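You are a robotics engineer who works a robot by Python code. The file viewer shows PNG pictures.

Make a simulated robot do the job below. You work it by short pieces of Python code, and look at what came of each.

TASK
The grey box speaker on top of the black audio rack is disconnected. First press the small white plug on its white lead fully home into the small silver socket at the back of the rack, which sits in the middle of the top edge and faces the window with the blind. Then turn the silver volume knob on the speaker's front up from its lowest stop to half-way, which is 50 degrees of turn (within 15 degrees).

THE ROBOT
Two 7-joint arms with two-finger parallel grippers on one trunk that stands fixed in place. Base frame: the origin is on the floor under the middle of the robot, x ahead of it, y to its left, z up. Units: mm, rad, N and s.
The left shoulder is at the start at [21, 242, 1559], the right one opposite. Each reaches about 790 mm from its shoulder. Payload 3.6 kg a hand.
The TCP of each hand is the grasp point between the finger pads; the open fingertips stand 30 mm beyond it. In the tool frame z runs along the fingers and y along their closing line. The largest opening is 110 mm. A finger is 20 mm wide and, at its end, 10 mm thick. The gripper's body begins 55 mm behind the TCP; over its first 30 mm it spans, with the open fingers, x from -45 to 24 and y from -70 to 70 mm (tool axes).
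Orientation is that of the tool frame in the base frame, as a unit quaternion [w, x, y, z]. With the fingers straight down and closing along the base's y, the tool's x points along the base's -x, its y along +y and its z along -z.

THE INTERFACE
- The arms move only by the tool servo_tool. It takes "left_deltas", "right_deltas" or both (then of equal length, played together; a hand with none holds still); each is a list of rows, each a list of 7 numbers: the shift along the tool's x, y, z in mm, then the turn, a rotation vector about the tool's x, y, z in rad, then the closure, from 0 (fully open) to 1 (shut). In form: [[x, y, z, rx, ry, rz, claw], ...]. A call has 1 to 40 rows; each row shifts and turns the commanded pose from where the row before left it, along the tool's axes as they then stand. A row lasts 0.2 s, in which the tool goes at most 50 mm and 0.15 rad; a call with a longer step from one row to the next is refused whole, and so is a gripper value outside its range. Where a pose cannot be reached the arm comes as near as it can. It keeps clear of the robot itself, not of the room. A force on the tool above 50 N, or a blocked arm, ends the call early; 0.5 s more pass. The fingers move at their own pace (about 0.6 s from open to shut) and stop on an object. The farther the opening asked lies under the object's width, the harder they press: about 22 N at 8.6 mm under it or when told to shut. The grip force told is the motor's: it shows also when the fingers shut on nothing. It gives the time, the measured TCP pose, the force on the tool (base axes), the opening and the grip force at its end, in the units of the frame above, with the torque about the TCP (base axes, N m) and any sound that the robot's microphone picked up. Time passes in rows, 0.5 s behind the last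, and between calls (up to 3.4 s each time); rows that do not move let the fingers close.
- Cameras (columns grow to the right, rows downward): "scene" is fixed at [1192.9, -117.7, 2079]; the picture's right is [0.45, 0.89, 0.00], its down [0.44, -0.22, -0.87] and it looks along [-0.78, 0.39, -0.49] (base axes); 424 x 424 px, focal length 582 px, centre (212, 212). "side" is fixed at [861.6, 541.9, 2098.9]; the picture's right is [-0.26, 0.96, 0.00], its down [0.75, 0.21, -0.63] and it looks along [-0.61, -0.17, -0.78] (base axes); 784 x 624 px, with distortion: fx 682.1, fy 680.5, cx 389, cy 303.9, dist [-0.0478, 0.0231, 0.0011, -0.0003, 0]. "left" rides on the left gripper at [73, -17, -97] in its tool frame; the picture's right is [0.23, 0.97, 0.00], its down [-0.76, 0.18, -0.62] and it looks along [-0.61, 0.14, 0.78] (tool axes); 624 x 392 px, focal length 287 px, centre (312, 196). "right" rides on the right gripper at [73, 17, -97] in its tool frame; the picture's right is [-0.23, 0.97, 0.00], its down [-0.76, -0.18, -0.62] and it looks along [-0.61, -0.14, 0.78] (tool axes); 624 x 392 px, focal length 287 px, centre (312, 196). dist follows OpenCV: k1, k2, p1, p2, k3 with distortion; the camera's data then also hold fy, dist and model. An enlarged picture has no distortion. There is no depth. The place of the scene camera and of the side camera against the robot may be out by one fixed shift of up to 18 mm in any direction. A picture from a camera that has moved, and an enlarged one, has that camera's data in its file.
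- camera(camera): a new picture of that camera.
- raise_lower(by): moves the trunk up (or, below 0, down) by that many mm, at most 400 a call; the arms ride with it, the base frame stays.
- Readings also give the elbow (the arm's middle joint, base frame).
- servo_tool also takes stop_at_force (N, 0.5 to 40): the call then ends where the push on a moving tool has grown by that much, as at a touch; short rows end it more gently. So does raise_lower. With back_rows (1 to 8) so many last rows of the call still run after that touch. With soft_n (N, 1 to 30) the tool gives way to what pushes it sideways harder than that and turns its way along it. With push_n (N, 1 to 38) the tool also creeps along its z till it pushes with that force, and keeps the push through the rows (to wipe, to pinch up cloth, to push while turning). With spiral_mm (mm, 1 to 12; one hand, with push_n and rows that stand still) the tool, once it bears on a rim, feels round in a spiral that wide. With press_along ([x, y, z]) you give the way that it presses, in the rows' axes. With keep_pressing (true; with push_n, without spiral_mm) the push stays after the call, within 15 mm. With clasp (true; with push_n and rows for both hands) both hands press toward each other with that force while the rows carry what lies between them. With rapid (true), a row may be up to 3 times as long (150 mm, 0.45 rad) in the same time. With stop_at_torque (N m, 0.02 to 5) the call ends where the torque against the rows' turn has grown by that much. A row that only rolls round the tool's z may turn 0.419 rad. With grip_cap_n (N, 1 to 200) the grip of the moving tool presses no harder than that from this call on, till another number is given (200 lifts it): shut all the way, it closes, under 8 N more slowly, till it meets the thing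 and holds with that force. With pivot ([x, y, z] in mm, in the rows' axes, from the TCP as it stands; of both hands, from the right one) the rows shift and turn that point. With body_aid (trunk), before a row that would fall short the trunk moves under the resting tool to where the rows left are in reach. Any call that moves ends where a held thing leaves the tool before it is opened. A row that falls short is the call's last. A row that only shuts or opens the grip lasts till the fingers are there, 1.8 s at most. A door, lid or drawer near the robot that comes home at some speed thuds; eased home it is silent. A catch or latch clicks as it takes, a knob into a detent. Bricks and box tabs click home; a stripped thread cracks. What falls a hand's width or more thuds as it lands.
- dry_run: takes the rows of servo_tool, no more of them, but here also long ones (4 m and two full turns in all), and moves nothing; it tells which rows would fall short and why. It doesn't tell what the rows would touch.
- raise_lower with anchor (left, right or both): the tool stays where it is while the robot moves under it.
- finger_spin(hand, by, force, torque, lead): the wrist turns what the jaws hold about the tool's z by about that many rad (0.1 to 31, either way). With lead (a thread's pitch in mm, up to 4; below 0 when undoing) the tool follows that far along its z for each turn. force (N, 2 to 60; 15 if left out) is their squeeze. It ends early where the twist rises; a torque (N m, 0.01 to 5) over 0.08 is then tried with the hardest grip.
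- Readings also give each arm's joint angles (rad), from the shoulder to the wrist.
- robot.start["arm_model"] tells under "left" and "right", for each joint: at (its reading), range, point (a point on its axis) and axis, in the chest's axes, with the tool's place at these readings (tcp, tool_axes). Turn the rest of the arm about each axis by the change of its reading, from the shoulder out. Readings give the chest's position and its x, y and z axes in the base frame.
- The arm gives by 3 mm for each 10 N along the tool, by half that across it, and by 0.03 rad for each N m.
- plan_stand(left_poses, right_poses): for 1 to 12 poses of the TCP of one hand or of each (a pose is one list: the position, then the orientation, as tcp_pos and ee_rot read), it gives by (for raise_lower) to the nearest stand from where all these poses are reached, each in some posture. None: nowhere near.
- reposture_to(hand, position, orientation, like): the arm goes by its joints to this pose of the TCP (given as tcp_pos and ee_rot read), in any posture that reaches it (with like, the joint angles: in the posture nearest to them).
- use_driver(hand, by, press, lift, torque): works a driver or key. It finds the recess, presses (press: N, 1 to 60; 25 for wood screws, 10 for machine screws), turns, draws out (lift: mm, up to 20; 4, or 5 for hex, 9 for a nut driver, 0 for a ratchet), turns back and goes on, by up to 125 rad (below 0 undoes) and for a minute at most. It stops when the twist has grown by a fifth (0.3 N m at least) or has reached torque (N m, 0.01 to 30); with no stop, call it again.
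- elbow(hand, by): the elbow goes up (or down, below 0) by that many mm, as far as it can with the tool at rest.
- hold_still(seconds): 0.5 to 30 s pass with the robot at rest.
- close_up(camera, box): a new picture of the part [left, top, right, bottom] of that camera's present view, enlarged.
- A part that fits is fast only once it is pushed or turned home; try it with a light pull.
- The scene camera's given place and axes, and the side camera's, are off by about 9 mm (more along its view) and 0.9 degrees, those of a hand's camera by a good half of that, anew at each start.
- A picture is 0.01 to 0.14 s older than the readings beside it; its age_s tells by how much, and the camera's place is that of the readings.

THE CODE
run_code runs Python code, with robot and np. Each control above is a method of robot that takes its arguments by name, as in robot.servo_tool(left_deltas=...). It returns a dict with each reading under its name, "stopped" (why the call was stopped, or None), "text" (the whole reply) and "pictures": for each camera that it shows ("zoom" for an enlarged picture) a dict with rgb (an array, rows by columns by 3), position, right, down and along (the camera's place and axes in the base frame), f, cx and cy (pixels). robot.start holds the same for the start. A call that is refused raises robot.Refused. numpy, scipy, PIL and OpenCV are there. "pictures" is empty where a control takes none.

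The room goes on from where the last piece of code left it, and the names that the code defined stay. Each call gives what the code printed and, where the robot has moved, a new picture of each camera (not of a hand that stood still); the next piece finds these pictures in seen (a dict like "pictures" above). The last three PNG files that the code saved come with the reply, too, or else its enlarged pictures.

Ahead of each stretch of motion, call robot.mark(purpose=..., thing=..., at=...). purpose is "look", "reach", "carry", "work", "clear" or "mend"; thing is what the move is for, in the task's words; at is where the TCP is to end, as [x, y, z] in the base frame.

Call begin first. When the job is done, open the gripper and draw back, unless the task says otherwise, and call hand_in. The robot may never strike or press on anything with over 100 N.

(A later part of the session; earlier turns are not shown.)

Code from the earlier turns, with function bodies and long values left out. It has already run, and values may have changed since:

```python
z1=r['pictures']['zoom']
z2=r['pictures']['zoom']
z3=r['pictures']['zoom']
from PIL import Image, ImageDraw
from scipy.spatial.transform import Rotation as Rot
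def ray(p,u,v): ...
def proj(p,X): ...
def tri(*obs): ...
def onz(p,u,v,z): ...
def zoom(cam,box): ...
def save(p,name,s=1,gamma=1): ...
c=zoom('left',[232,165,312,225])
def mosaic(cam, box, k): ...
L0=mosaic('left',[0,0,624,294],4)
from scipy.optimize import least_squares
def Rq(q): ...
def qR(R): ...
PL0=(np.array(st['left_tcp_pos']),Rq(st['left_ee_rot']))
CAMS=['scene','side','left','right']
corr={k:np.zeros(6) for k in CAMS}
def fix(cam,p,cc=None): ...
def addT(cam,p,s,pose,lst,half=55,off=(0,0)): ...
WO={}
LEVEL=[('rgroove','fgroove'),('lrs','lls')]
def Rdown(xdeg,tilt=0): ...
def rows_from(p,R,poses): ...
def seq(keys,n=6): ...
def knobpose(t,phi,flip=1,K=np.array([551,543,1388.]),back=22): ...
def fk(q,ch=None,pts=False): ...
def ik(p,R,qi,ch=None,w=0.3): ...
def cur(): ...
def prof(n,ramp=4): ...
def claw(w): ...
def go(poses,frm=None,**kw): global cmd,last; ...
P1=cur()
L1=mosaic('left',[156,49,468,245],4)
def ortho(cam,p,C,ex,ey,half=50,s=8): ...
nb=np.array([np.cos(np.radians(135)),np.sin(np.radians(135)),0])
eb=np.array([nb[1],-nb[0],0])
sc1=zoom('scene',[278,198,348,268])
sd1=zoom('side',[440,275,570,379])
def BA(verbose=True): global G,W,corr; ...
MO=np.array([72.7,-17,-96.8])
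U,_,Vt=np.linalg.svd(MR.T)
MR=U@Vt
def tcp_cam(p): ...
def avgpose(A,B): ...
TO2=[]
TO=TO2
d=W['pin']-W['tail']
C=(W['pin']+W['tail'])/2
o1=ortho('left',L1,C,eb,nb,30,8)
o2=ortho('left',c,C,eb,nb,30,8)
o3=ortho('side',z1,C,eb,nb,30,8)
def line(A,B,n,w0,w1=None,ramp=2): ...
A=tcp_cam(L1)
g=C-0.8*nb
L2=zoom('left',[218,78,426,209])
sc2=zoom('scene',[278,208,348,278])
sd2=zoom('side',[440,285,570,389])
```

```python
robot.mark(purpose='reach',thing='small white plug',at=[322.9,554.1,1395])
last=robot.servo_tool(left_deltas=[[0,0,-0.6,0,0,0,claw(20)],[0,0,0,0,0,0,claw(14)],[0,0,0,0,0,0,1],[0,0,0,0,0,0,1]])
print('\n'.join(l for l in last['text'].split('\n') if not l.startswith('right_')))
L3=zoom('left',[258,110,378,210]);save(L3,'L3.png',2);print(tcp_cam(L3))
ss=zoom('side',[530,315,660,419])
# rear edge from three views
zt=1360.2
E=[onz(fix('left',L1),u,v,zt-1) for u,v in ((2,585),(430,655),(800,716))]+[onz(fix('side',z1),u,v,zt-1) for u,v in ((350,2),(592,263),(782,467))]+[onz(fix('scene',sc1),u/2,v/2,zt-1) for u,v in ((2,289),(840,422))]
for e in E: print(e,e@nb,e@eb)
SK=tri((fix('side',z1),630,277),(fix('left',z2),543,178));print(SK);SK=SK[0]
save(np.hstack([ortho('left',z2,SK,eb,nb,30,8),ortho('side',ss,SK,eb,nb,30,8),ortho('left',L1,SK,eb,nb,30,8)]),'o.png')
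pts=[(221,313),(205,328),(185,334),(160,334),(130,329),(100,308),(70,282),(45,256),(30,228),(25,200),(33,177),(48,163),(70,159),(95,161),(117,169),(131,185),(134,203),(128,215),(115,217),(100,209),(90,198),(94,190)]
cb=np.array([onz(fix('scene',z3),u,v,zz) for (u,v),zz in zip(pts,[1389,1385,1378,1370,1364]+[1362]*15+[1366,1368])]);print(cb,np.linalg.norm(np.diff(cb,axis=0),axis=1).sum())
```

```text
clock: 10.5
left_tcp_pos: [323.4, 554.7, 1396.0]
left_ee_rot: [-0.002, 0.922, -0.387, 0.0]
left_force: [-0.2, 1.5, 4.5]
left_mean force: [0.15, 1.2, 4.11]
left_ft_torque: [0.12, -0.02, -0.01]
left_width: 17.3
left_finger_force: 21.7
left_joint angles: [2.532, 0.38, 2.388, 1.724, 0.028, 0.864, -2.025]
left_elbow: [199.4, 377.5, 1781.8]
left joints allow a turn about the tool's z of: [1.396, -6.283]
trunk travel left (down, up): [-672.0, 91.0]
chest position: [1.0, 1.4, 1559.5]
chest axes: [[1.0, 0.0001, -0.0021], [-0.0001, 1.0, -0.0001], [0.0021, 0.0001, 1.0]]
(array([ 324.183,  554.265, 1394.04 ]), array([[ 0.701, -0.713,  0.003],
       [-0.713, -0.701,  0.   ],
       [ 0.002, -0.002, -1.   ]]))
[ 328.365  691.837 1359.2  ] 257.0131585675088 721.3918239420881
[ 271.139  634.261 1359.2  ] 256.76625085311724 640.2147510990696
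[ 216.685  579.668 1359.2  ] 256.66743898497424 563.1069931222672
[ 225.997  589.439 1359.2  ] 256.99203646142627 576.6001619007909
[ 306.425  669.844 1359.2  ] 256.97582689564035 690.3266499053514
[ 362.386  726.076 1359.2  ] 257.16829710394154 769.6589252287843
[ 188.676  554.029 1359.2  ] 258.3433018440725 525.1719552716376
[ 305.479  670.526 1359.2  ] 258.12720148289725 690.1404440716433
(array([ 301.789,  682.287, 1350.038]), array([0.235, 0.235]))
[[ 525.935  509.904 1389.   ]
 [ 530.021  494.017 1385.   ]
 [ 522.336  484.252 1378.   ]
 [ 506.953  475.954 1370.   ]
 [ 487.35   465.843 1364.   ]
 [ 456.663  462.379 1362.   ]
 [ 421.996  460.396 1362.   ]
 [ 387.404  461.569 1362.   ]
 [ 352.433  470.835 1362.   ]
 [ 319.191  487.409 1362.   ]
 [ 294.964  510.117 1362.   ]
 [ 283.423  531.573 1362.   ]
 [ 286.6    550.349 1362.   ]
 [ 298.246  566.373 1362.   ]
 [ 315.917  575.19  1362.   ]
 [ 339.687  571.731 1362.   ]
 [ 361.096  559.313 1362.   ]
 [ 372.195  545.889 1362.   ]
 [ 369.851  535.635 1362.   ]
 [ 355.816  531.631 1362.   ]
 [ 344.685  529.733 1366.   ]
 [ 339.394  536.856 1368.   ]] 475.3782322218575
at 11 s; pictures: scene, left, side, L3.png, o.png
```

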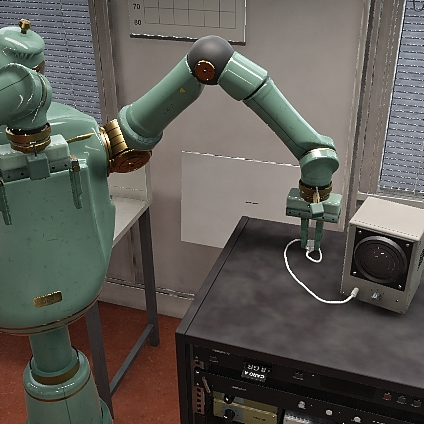

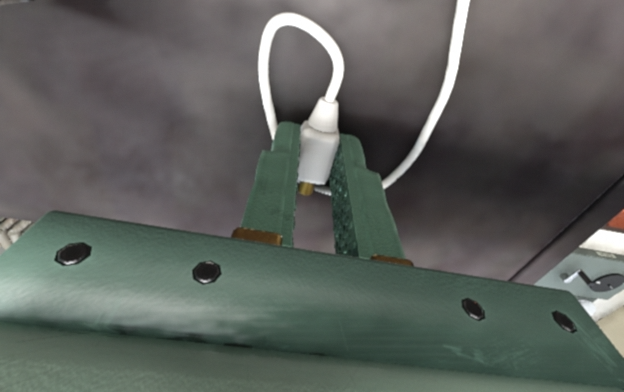

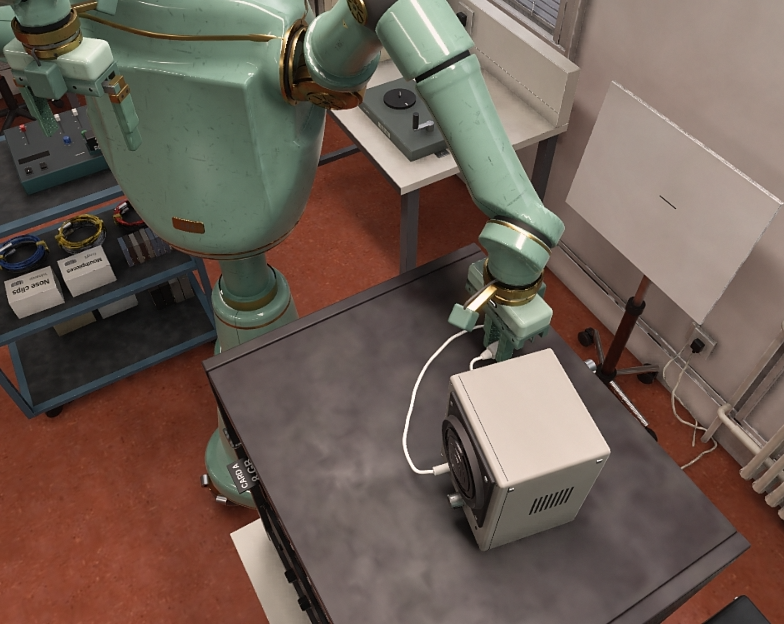

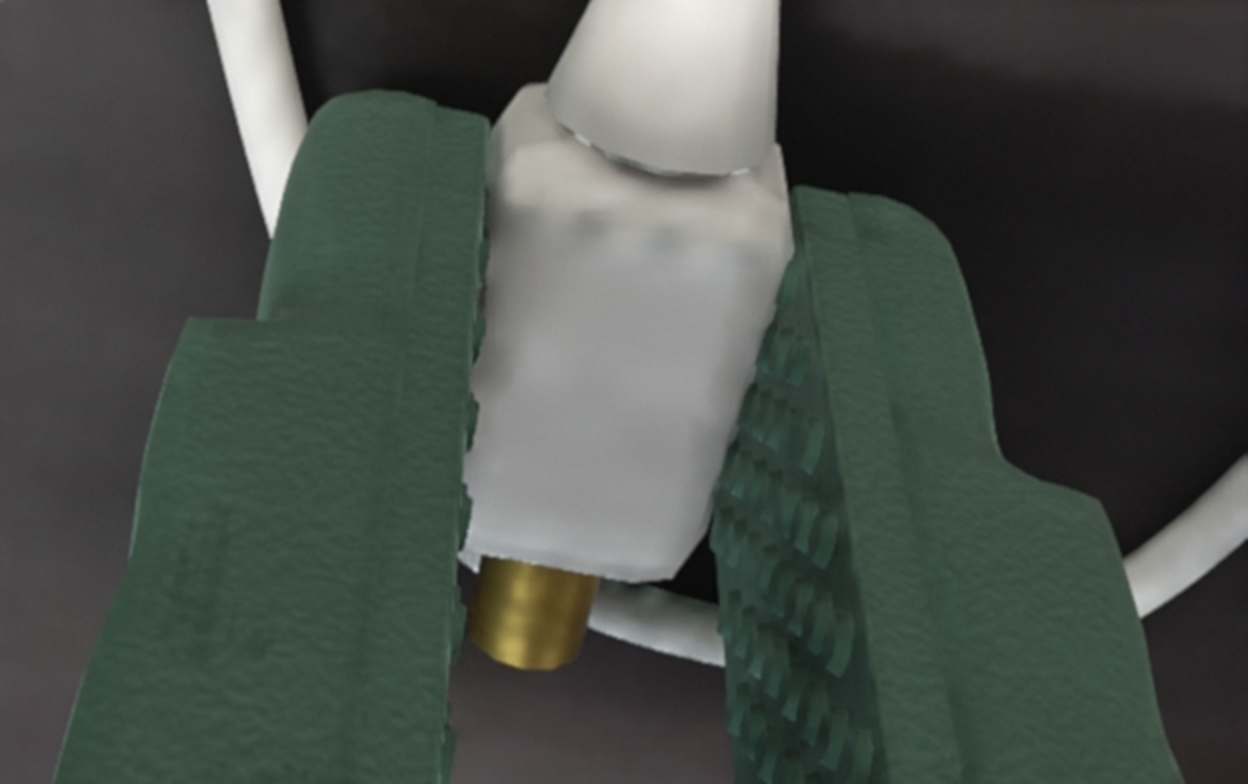

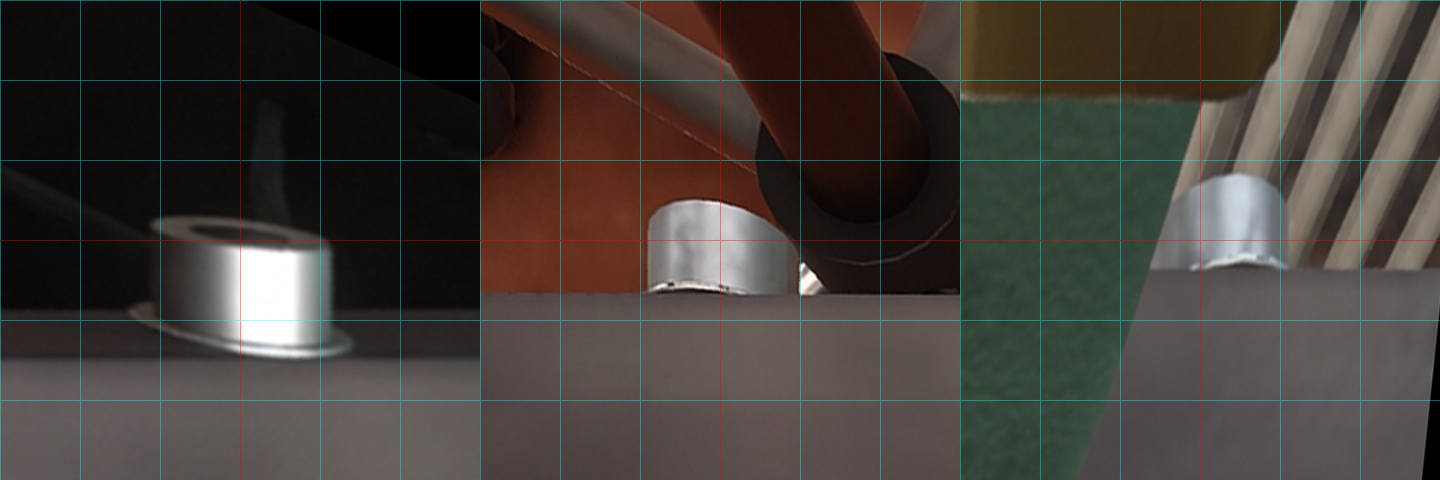

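```python
def sm(x): x=np.clip(x,0,1);return x*x*(3-2*x)
A=(np.array([323.3,554.4,1394.6]),Rdown(-45.5))
SK=np.array([301.9,682.5,1350.0])
H=SK+36*nb;H[2]=1405
n=36;rot=np.r_[0,0,prof(26,3),np.ones(8)]
poses=[]
for i in range(n):
    s=sm((i+1-6)/30.)
    p=A[0]+(H-A[0])*s**1.3
    p[2]=1394.6+55*sm((i+1)/8.)-(1449.6-1405)*sm((i+1-24)/12.)
    poses.append((p,Rdown(-45.5+180.5*rot[i]),1))
rows=np.array(rows_from(*A,poses));print(np.abs(rows).max(0))
for (p,R,_) in poses[6:22:2]:
    cm=p+R@[82,-19,-108];print(p,cm,(np.array([427,608,0])-cm)@np.array([0.839,0.545,0]))
print(robot.dry_run(left_deltas=rows.tolist())['text'])
robot.mark(purpose='carry',thing='small white plug',at=[float(v) for v in np.r_[H[:2],1376]])
go(poses,frm=A)
P4=cur()
L4=zoom('left',[208,70,416,201]);save(L4,'L4.png',2);print(tcp_cam(L4))
sd4=zoom('side',[520,270,700,414]);save(sd4,'sd4.png',1.3)
```

```text
[ 8.796  5.298 10.098  0.     0.     0.131  1.   ]
[ 323.273  554.49  1447.237] [ 407.377  551.108 1555.237] 47.469747099386595
[ 322.851  555.871 1449.6  ] [ 404.957  574.407 1557.6  ] 36.80189827135473
[ 321.71  559.61 1449.6 ] [ 396.204  598.797 1557.6  ] 30.85313543007915
[ 319.733  566.09  1449.6  ] [ 381.522  623.249 1557.6  ] 29.845693349681973
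[ 316.909  575.344 1449.6  ] [ 361.768  646.567 1557.6  ] 33.71074873547502
[ 313.303  587.162 1449.6  ] [ 338.165  667.579 1557.6  ] 42.061804860863106
[ 309.035  601.15  1449.6  ] [ 312.2    685.263 1557.6  ] 54.20873385176329
[ 304.271  616.763 1449.6  ] [ 285.523  698.821 1557.6  ] 69.2016105799977
every row is in reach
clock: 18.6
left_tcp_pos: [275.1, 709.4, 1406.4]
left_ee_rot: [0.0, 0.385, 0.923, 0.002]
left_force: [-1.0, -0.1, -0.6]
left_ft_torque: [-0.03, 0.01, -0.01]
left_width: 17.1
left_finger_force: 21.5
left_joint angles: [1.876, 0.511, 1.709, 1.182, 0.702, 1.689, 0.194]
left_elbow: [267.7, 418.2, 1630.5]
left joints allow a turn about the tool's z of: [4.189, -3.491]
trunk travel left (down, up): [-672.0, 91.0]
chest position: [1.2, -0.2, 1557.9]
err [-1.344  1.444  1.4  ] [ 0.212 -0.088 -0.284]
(array([ 275.105,  709.373, 1405.365]), array([[-0.707,  0.707,  0.001],
       [ 0.707,  0.707,  0.005],
       [ 0.003,  0.004, -1.   ]]))
at 19 s; pictures: scene, left, side, L4.png, sd4.png
```

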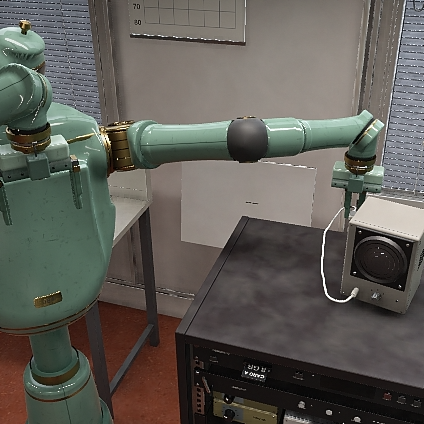

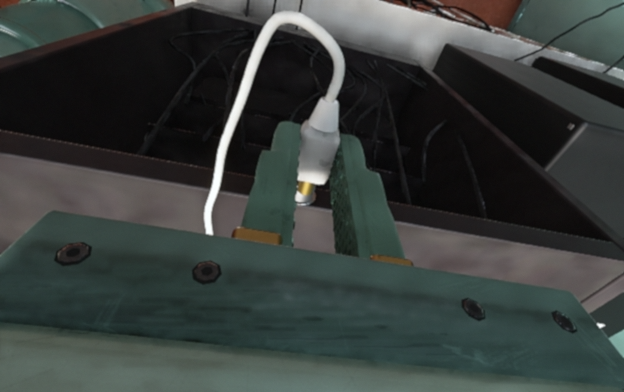

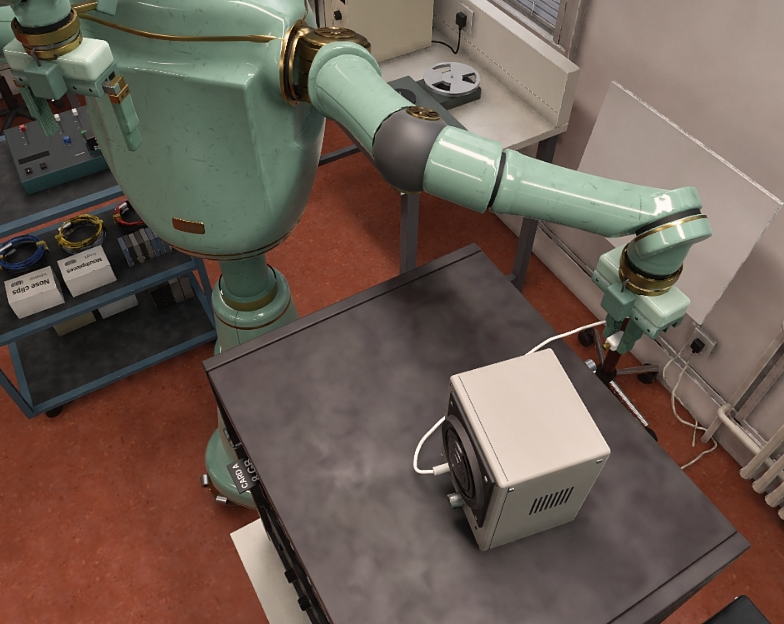

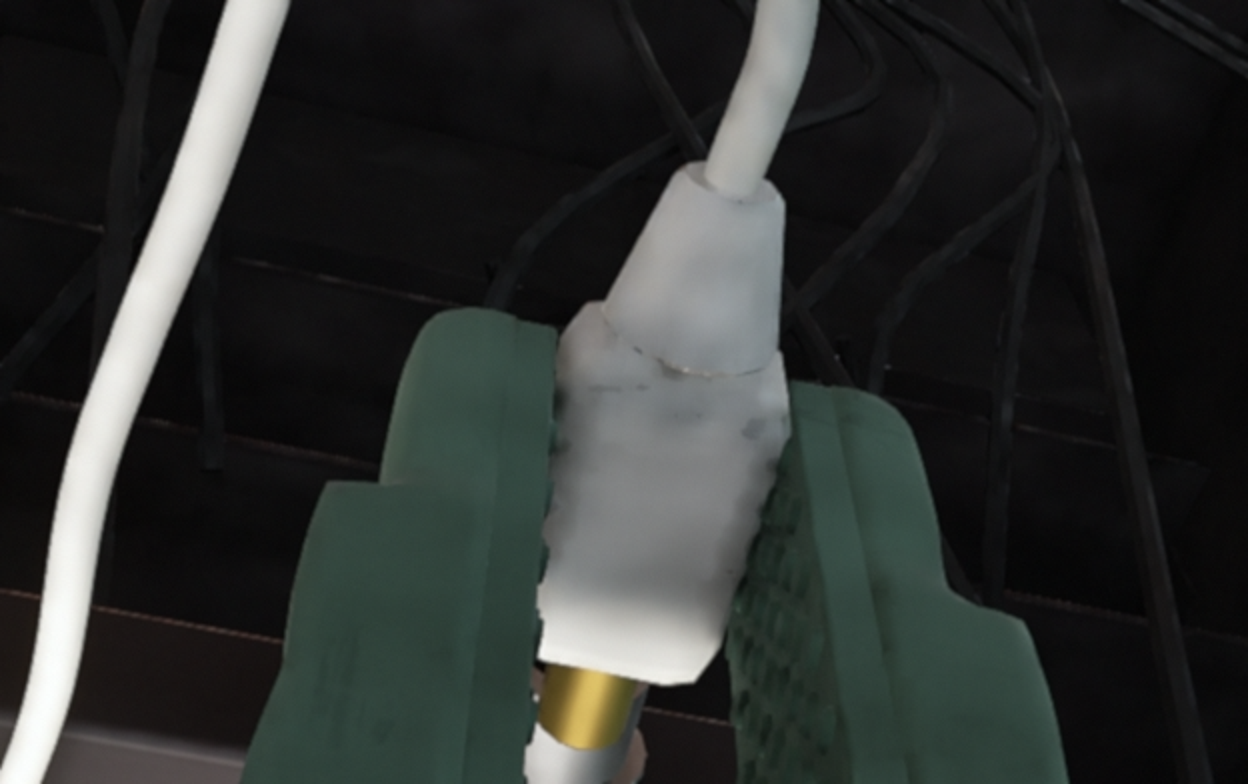

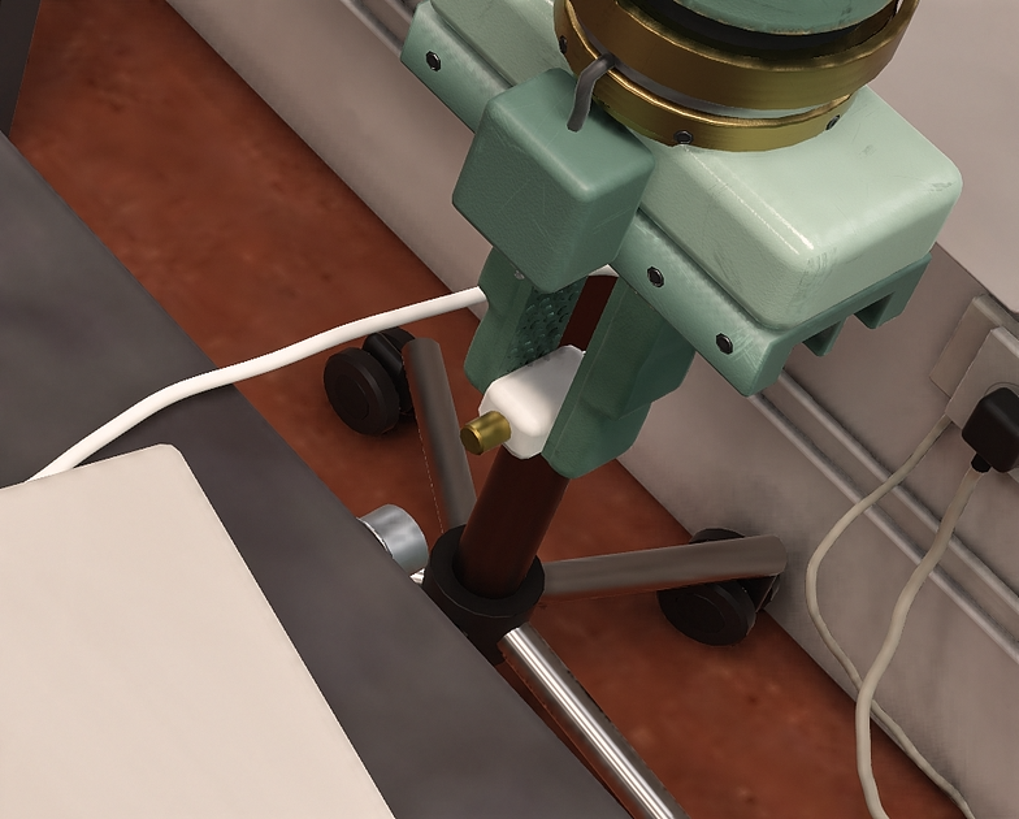

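```python
L4b=zoom('left',[256,155,360,220]);save(L4b,'L4b.png',2,gamma=0.7)
P4a=avgpose(P4,tcp_cam(L4))
addT('side',sd4,1.3,P4a,[(('s',0,-1),433,60),(('s',1,1),655,277),(('s',0,1),724,343)])
WO['pin4']=[('side',sd4,471/1.3,440/1.3),('left',L4,581/2,722/2)]
WO['sock']=[('side',z1,630,277),('left',z2,543,178)]
BA()
print('pin in tool',P4a[1].T@(W['pin4']-P4a[0]))
d=W['pin4']-W['sock'];print('pin-sock eb,nb,z',d@eb,d@nb,d[2])
def circ(Cc,ax,r,n=48):
    ax=np.array(ax,float);e1=np.cross(ax,[0,0,1.]);e1/=np.linalg.norm(e1);e2=np.cross(ax,e1)
    return [Cc+r*(np.cos(t)*e1+np.sin(t)*e2) for t in np.linspace(0,2*np.pi,n)]
def overlay(cam,p,curves,s=2,gamma=0.7):
    im=Image.fromarray((255*(p['rgb']/255.)**gamma).astype(np.uint8));im=im.resize((int(im.width*s),int(im.height*s)),Image.BICUBIC);dr=ImageDraw.Draw(im);q=fix(cam,p)
    for cv_,col in curves: dr.line([tuple(proj(q,X)*s) for X in cv_],fill=col,width=1)
    return np.array(im)
def sockcurves(SK): return [(circ(SK,nb,8.5),'red'),(circ(SK,nb,4.5),'red'),(circ(SK-11*nb,nb,8.5),'red'),(circ(SK-11.5*nb,nb,10.5),'red')]
def pincurves(T): return [(circ(T,nb,3.75),'blue'),(circ(T+10*nb,nb,3.75),'blue')]
save(overlay('left',L4b,sockcurves(W['sock'])+pincurves(W['pin4'])),'ov1.png')
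sd4b=zoom('side',[535,300,665,404])
save(overlay('side',sd4b,sockcurves(W['sock'])+pincurves(W['pin4']),3)[600:1400,700:1700],'ov2.png')
save(overlay('left',z2,sockcurves(W['sock']),5)[600:1300,2200:3100],'ov3.png')
```

```text
scene [11.595 -4.978 -9.8  ] [-0.522 -0.872  0.525]
side [  1.901   1.862 -15.692] [0.259 0.554 0.451]
left [-1.553  2.797  5.345] [ 0.035 -0.027 -0.123]
right [ 0. -0.  0.] [ 0. -0. -0.]
G [  9.744  24.182  46.019  25.319 -64.287  29.999   0.974] cost 19.020697637713717
rgroove [ 140.043  502.965 1358.947] [0.584 0.442 0.918]
fgroove [ 450.125  192.451 1359.175] [0.832 0.664 0.975]
pin [ 304.95   572.466 1367.821] [0.428 0.316 0.995]
tail [ 339.582  537.056 1368.284] [0.396 0.315 0.986]
bscrew [ 585.083  565.715 1428.269] [1.006 0.844 1.631]
led [ 580.468  569.237 1391.263] [0.988 0.824 1.662]
lrs [ 590.428  575.896 1370.136] [0.87  0.803 1.407]
lls [ 494.448  514.2   1370.142] [0.966 0.666 1.393]
knob [ 557.905  535.564 1388.822] [0.982 0.759 1.595]
pin4 [ 292.416  691.979 1378.687] [0.574 0.541 1.009]
sock [ 301.824  682.57  1349.819] [0.674 0.565 1.096]
  res ('side', ('s', 0, -1)) [ 1.514 -0.342]
  res ('side', ('s', 1, 1)) [ 2.216 -0.854]
  res ('side', ('s', 0, 1)) [ 2.232 -0.662]
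pin in tool [-24.61   -0.11   27.143]
pin-sock eb,nb,z 0.0002109147449644355 13.305311303459499 28.868027238971763
at 19 s; pictures: ov1.png, ov2.png, ov3.png
```

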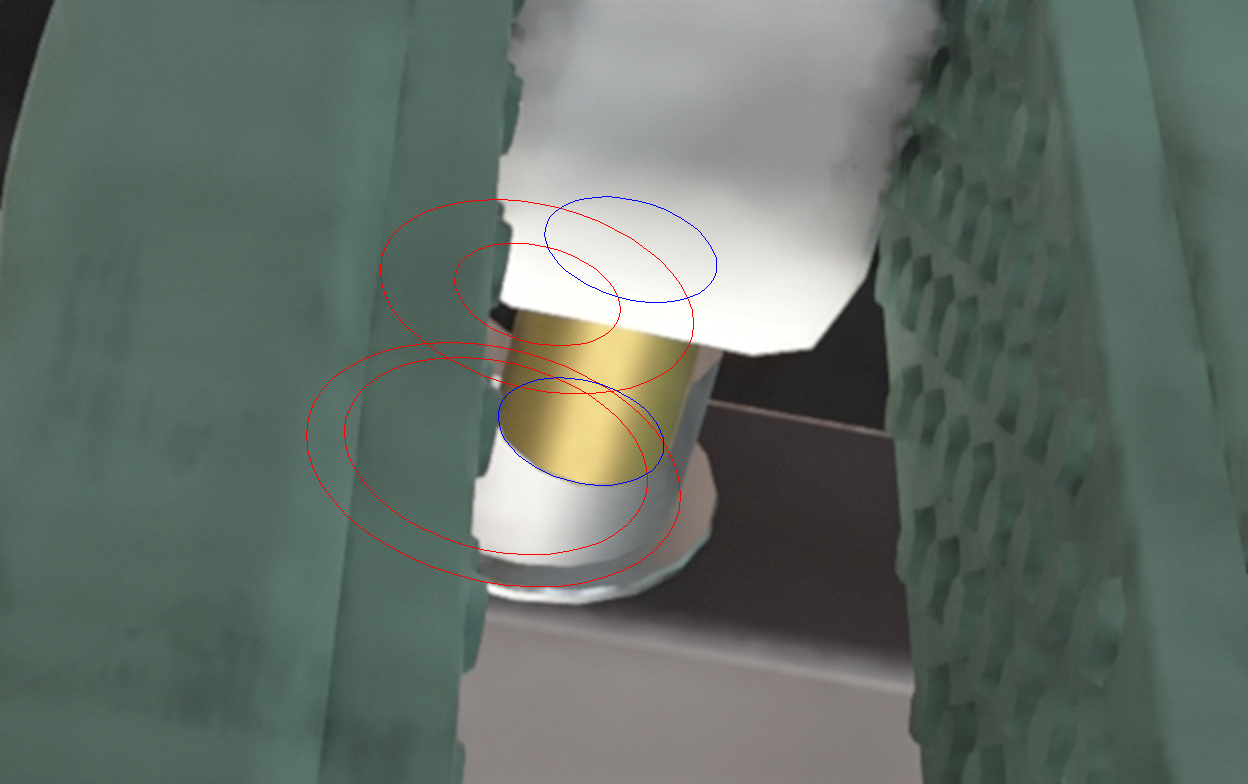

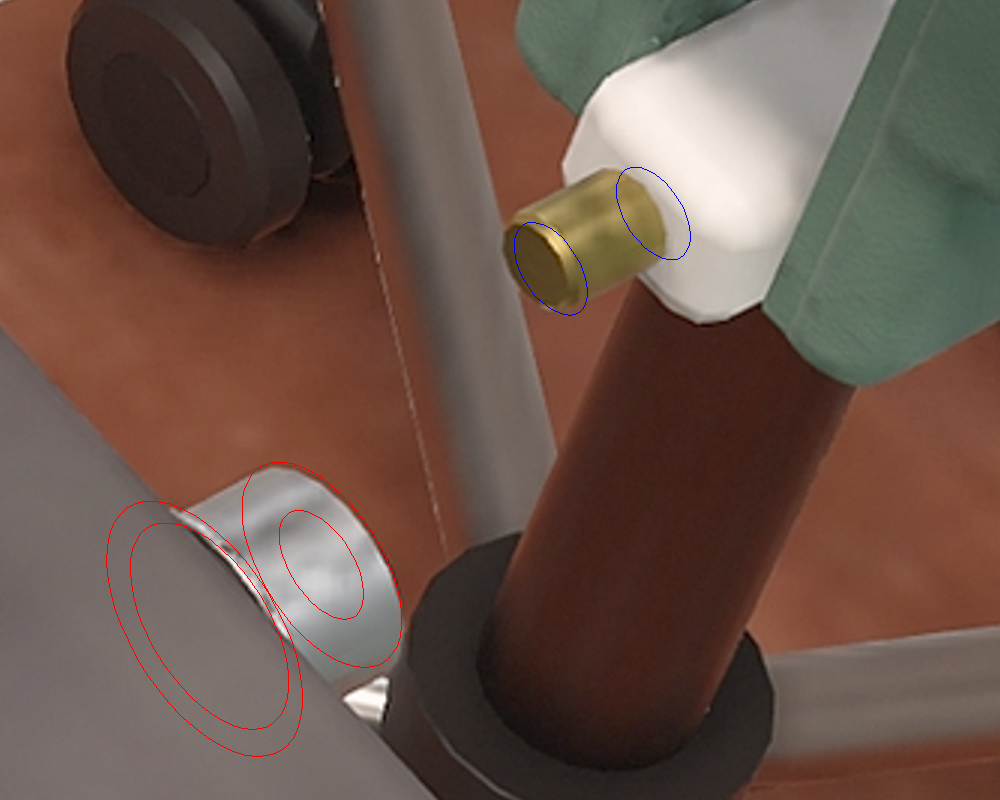

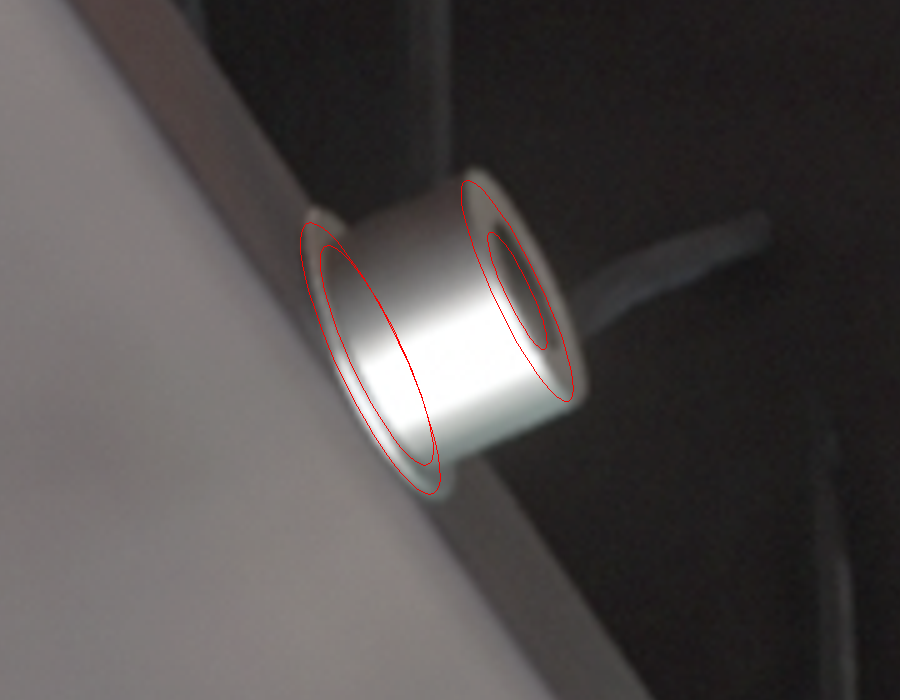

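```python
A=(P4a[0],Rdown(135))
B=(A[0]+1.1*eb-6*nb+[0,0,-28.5],Rdown(135))
robot.mark(purpose='carry',thing='small white plug',at=[float(v) for v in B[0]])
go(line(A,B,6,0),frm=A,stop_at_force=5)
P5=cur()
L5=zoom('left',[256,155,360,220]);P5a=avgpose(P5,tcp_cam(L5));print(tcp_cam(L5))
sd5=zoom('side',[535,300,665,404])
save(L5,'L5.png',2,gamma=0.7)
save(overlay('side',sd5,[],3)[600:1400,700:1700],'ov2.png')
```

```text
clock: 20.3
left_tcp_pos: [281.2, 705.1, 1376.8]
left_ee_rot: [0.0, 0.385, 0.923, 0.002]
left_force: [0.4, -0.1, 0.0]
left_ft_torque: [-0.01, 0.02, -0.03]
left_width: 17.1
left_finger_force: 21.8
left_joint angles: [1.81, 0.504, 1.756, 1.19, 0.77, 1.642, 0.215]
left_elbow: [273.7, 417.7, 1616.0]
left joints allow a turn about the tool's z of: [4.189, -3.316]
trunk travel left (down, up): [-672.0, 91.0]
chest position: [1.2, -0.2, 1557.9]
err [ 1.077 -0.821 -0.583] [ 0.212 -0.088 -0.284]
(array([ 281.281,  704.281, 1377.262]), array([[-0.706,  0.708,  0.   ],
       [ 0.708,  0.706,  0.004],
       [ 0.003,  0.003, -1.   ]]))
at 20 s; pictures: scene, left, side, L5.png, ov2.png
```

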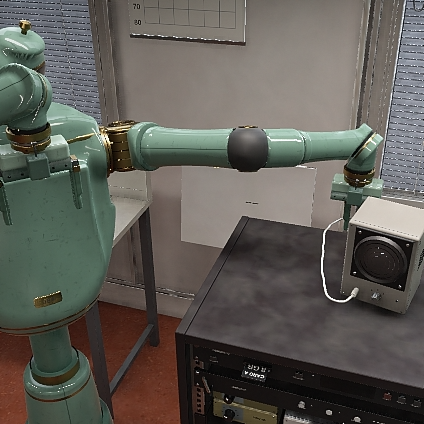

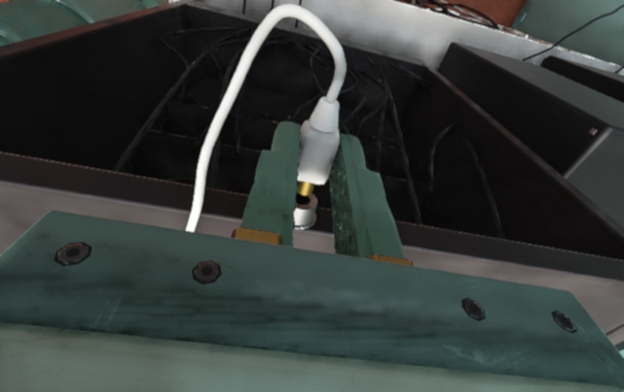

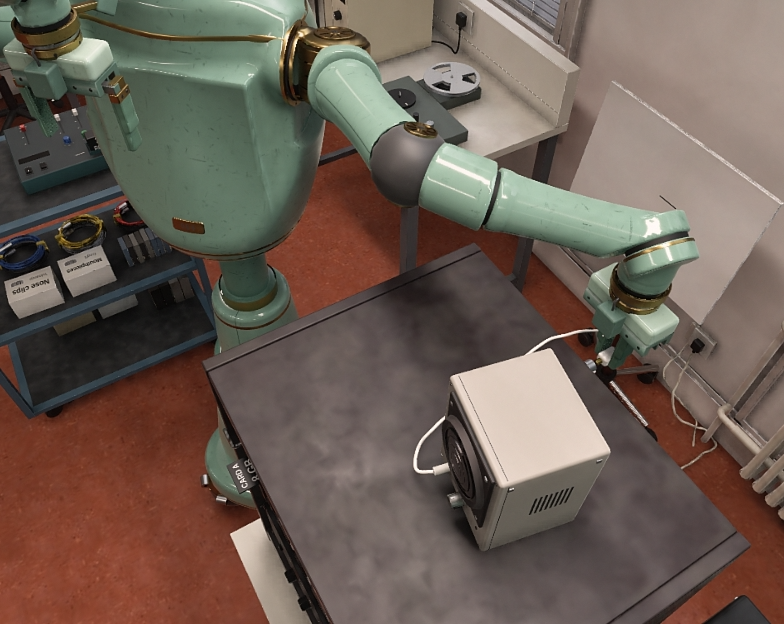

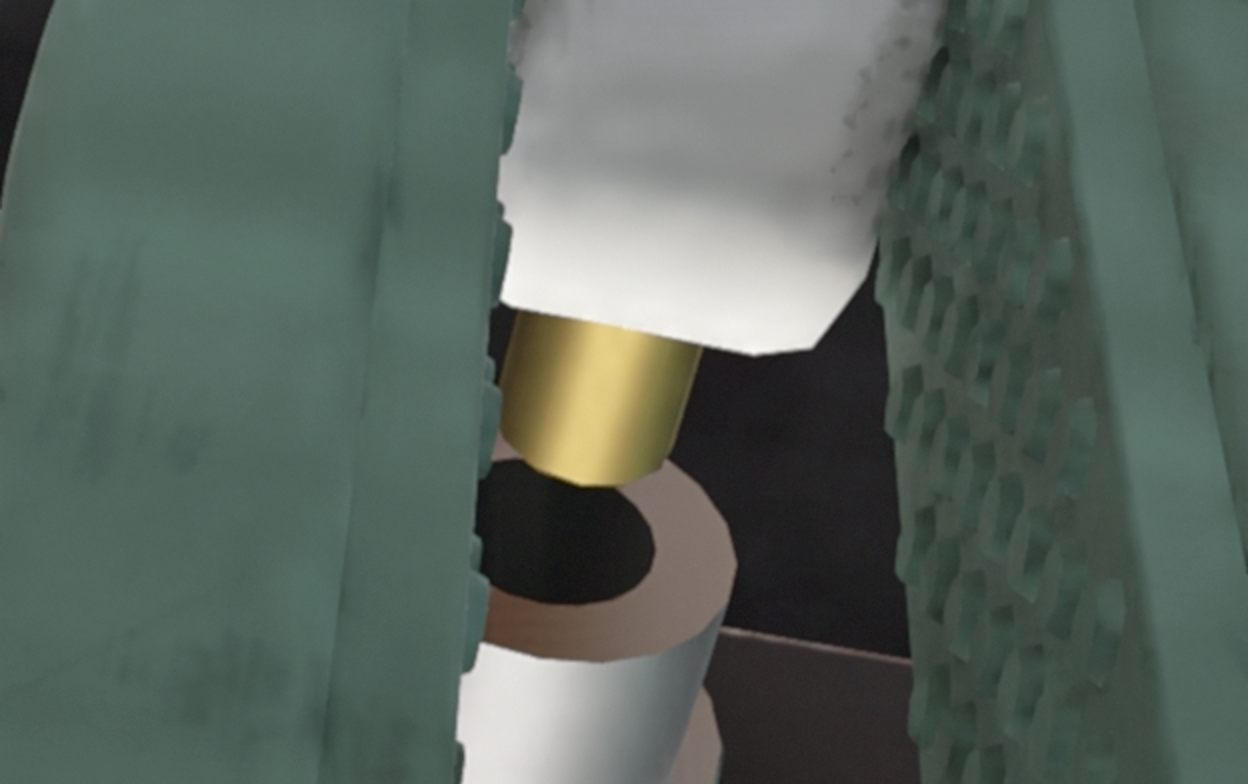

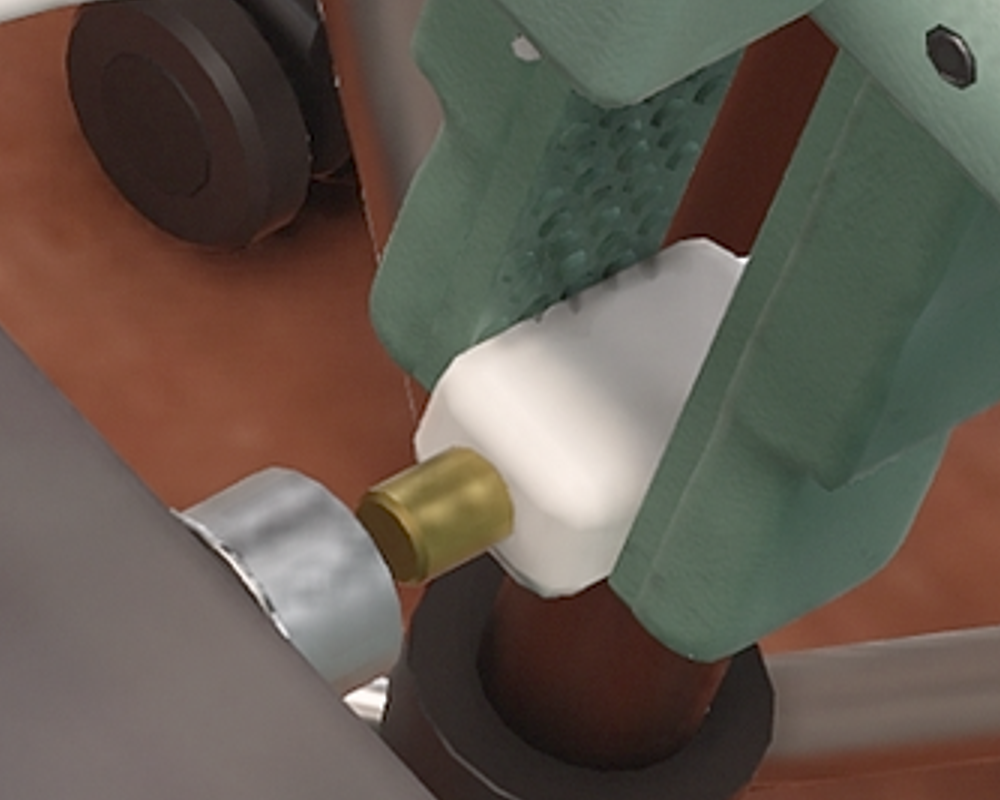

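```python
def rimres(cam,p,uv,Cc,r,ax=nb):
    q=fix(cam,p);out=[]
    for u,v in uv:
        o,d=ray(q,u,v);X=o+d*((Cc-o)@ax)/(d@ax);out.append(np.linalg.norm(X-Cc)-r)
    return out
sv=lambda l:[((u+700)/3,(v+600)/3) for u,v in l]
lv=lambda l:[(u/2,v/2) for u,v in l]
def f(x):
    return np.r_[rimres('left',L5,lv([(667,459),(702,487),(727,524),(737,565),(728,604),(698,637),(655,655),(603,662),(545,658),(490,645)]),x[:3],x[3]),
      rimres('left',L5,lv([(495,461),(620,490),(645,520),(655,548),(645,580),(610,600),(570,605),(520,597),(490,585)]),x[:3],x[4]),
      rimres('side',sd5,sv([(275,466),(305,473),(335,497),(368,535),(392,578),(402,618),(398,650)]),x[:3],x[3])]
o=least_squares(f,np.r_[W['sock'],8.5,4.8]);SKf=o.x[:3];print(o.x,o.fun)
def f2(x):
    return np.r_[rimres('left',L5,lv([(501,436),(522,460),(553,478),(584,486),(615,486),(642,479),(662,465),(671,445)]),x[:3],x[3]),
      rimres('side',sd5,sv([(378,487),(398,505),(418,535),(427,560),(422,579)]),x[:3],x[3])]
o=least_squares(f2,np.r_[W['sock']+6*nb,3.9]);PF=o.x[:3];print(o.x,o.fun)
d=PF-SKf;print('pin-sock eb,nb,z',d@eb,d@nb,d[2])
cur_=[(circ(SKf,nb,8.6),'red'),(circ(SKf,nb,4.8),'red'),(circ(PF,nb,4),'blue'),(circ(PF+8.5*nb,nb,4),'blue'),([SKf,SKf+30*nb],'green')]
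save(overlay('left',L5,cur_),'ov1.png');save(overlay('side',sd5,cur_,3)[600:1400,700:1700],'ov2.png')
```

```text
[ 302.821  682.28  1350.165    8.842    5.062] [-0.013  0.072  0.004 -0.02   0.019  0.072  0.003 -0.062 -0.079  0.012
  0.043  0.033 -0.142 -0.091  0.001 -0.018 -0.002  0.056  0.121 -0.094
  0.065 -0.168 -0.056  0.168  0.148 -0.07 ]
[ 298.402  686.973 1350.514    4.134] [-0.124 -0.006  0.103  0.094 -0.004 -0.077 -0.109 -0.098  0.154 -0.148
 -0.104  0.219  0.102]
pin-sock eb,nb,z 0.19306822193976242 6.443753120305277 0.34916044932674595
at 20 s; pictures: ov1.png, ov2.png
```

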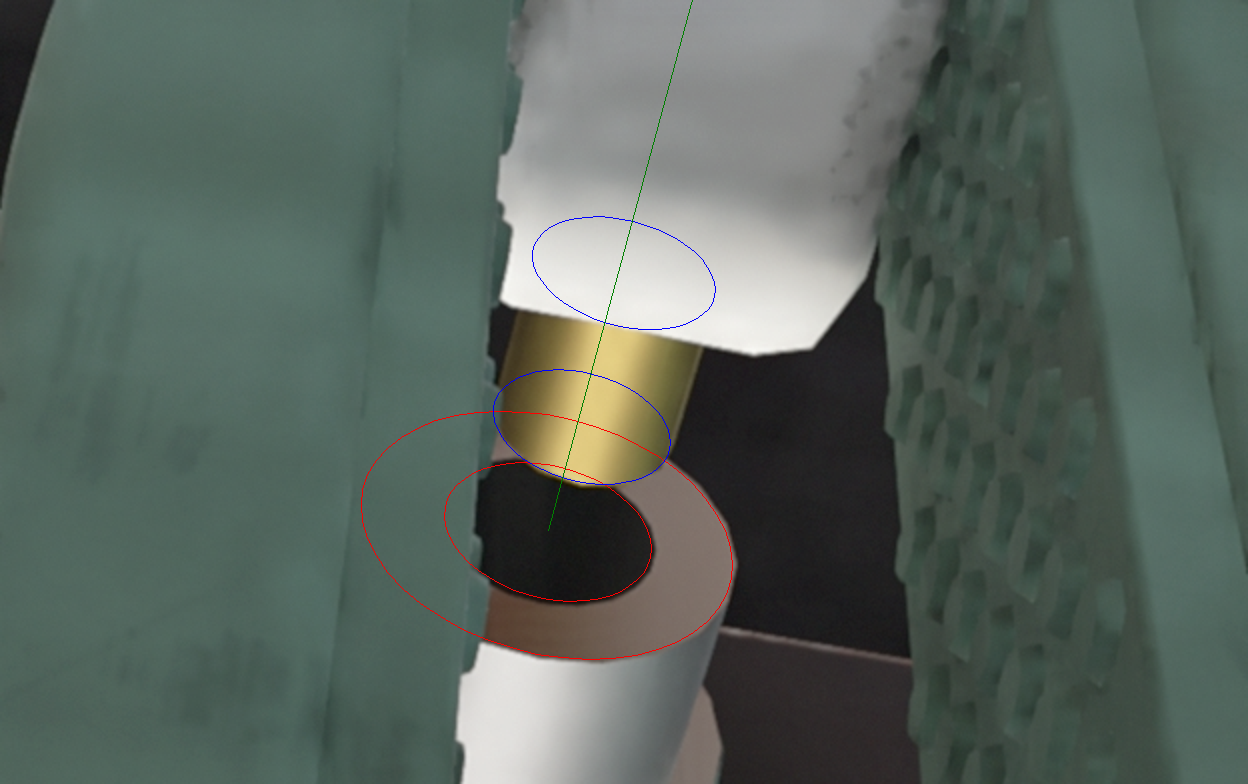

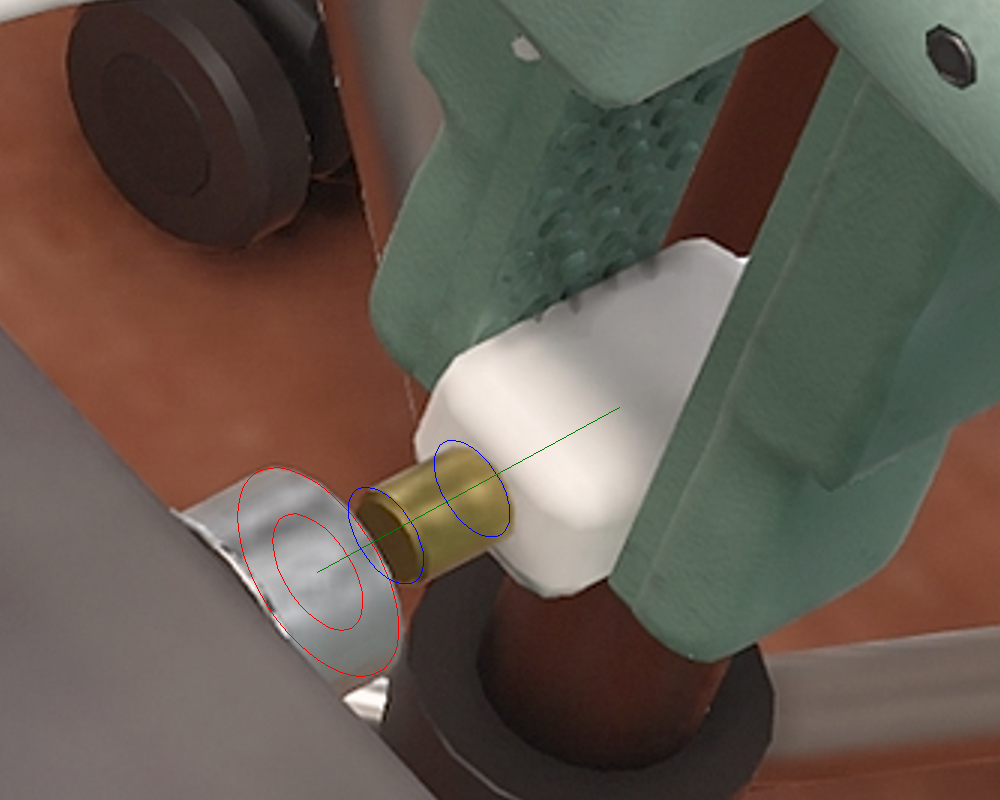

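```python
def show(): print('\n'.join(l for l in last['text'].split('\n') if not l.startswith(('right_','chest','trunk'))))
robot.mark(purpose='work',thing='small white plug into the small silver socket',at=[float(v) for v in P5a[0]-15*nb])
rows=[[-2,-0.1,0.15,0,0,0,1]]*2+[[-2,0,0,0,0,0,1]]*2+[[-1.2,0,0,0,0,0,1]]*4+[[-0.7,0,0,0,0,0,1]]*8+[[0,0,0,0,0,0,1]]*2
last=robot.servo_tool(left_deltas=rows,stop_at_force=20);show();print(last['stopped'])
P6=cur();L6=zoom('left',[256,140,360,205]);P6a=avgpose(P6,tcp_cam(L6));d=P6a[0]-P5a[0];print('moved',d@eb,d@nb,d[2])
sd6=zoom('side',[535,300,665,404])
save(L6,'L6.png',2,gamma=0.7)
save(overlay('side',sd6,[(circ(SKf,nb,8.8),'red')],3)[600:1400,700:1700],'ov2.png')
```

```text
clock: 24.1
left_tcp_pos: [289.6, 695.7, 1377.0]
left_ee_rot: [-0.004, 0.381, 0.925, 0.003]
left_force: [-4.1, 8.1, -0.1]
left_mean force: [-4.97, 8.56, -0.43]
left_ft_torque: [0.26, 0.12, 0.02]
left_width: 17.1
left_finger_force: 21.9
left_joint angles: [1.803, 0.461, 1.752, 1.223, 0.777, 1.639, 0.232]
left_elbow: [282.7, 408.0, 1611.2]
left joints allow a turn about the tool's z of: [4.189, -3.316]
None
moved -0.0005865693375655752 -12.609539626600407 -0.6243445272766621
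at 24 s; pictures: scene, left, side, L6.png, ov2.png
```

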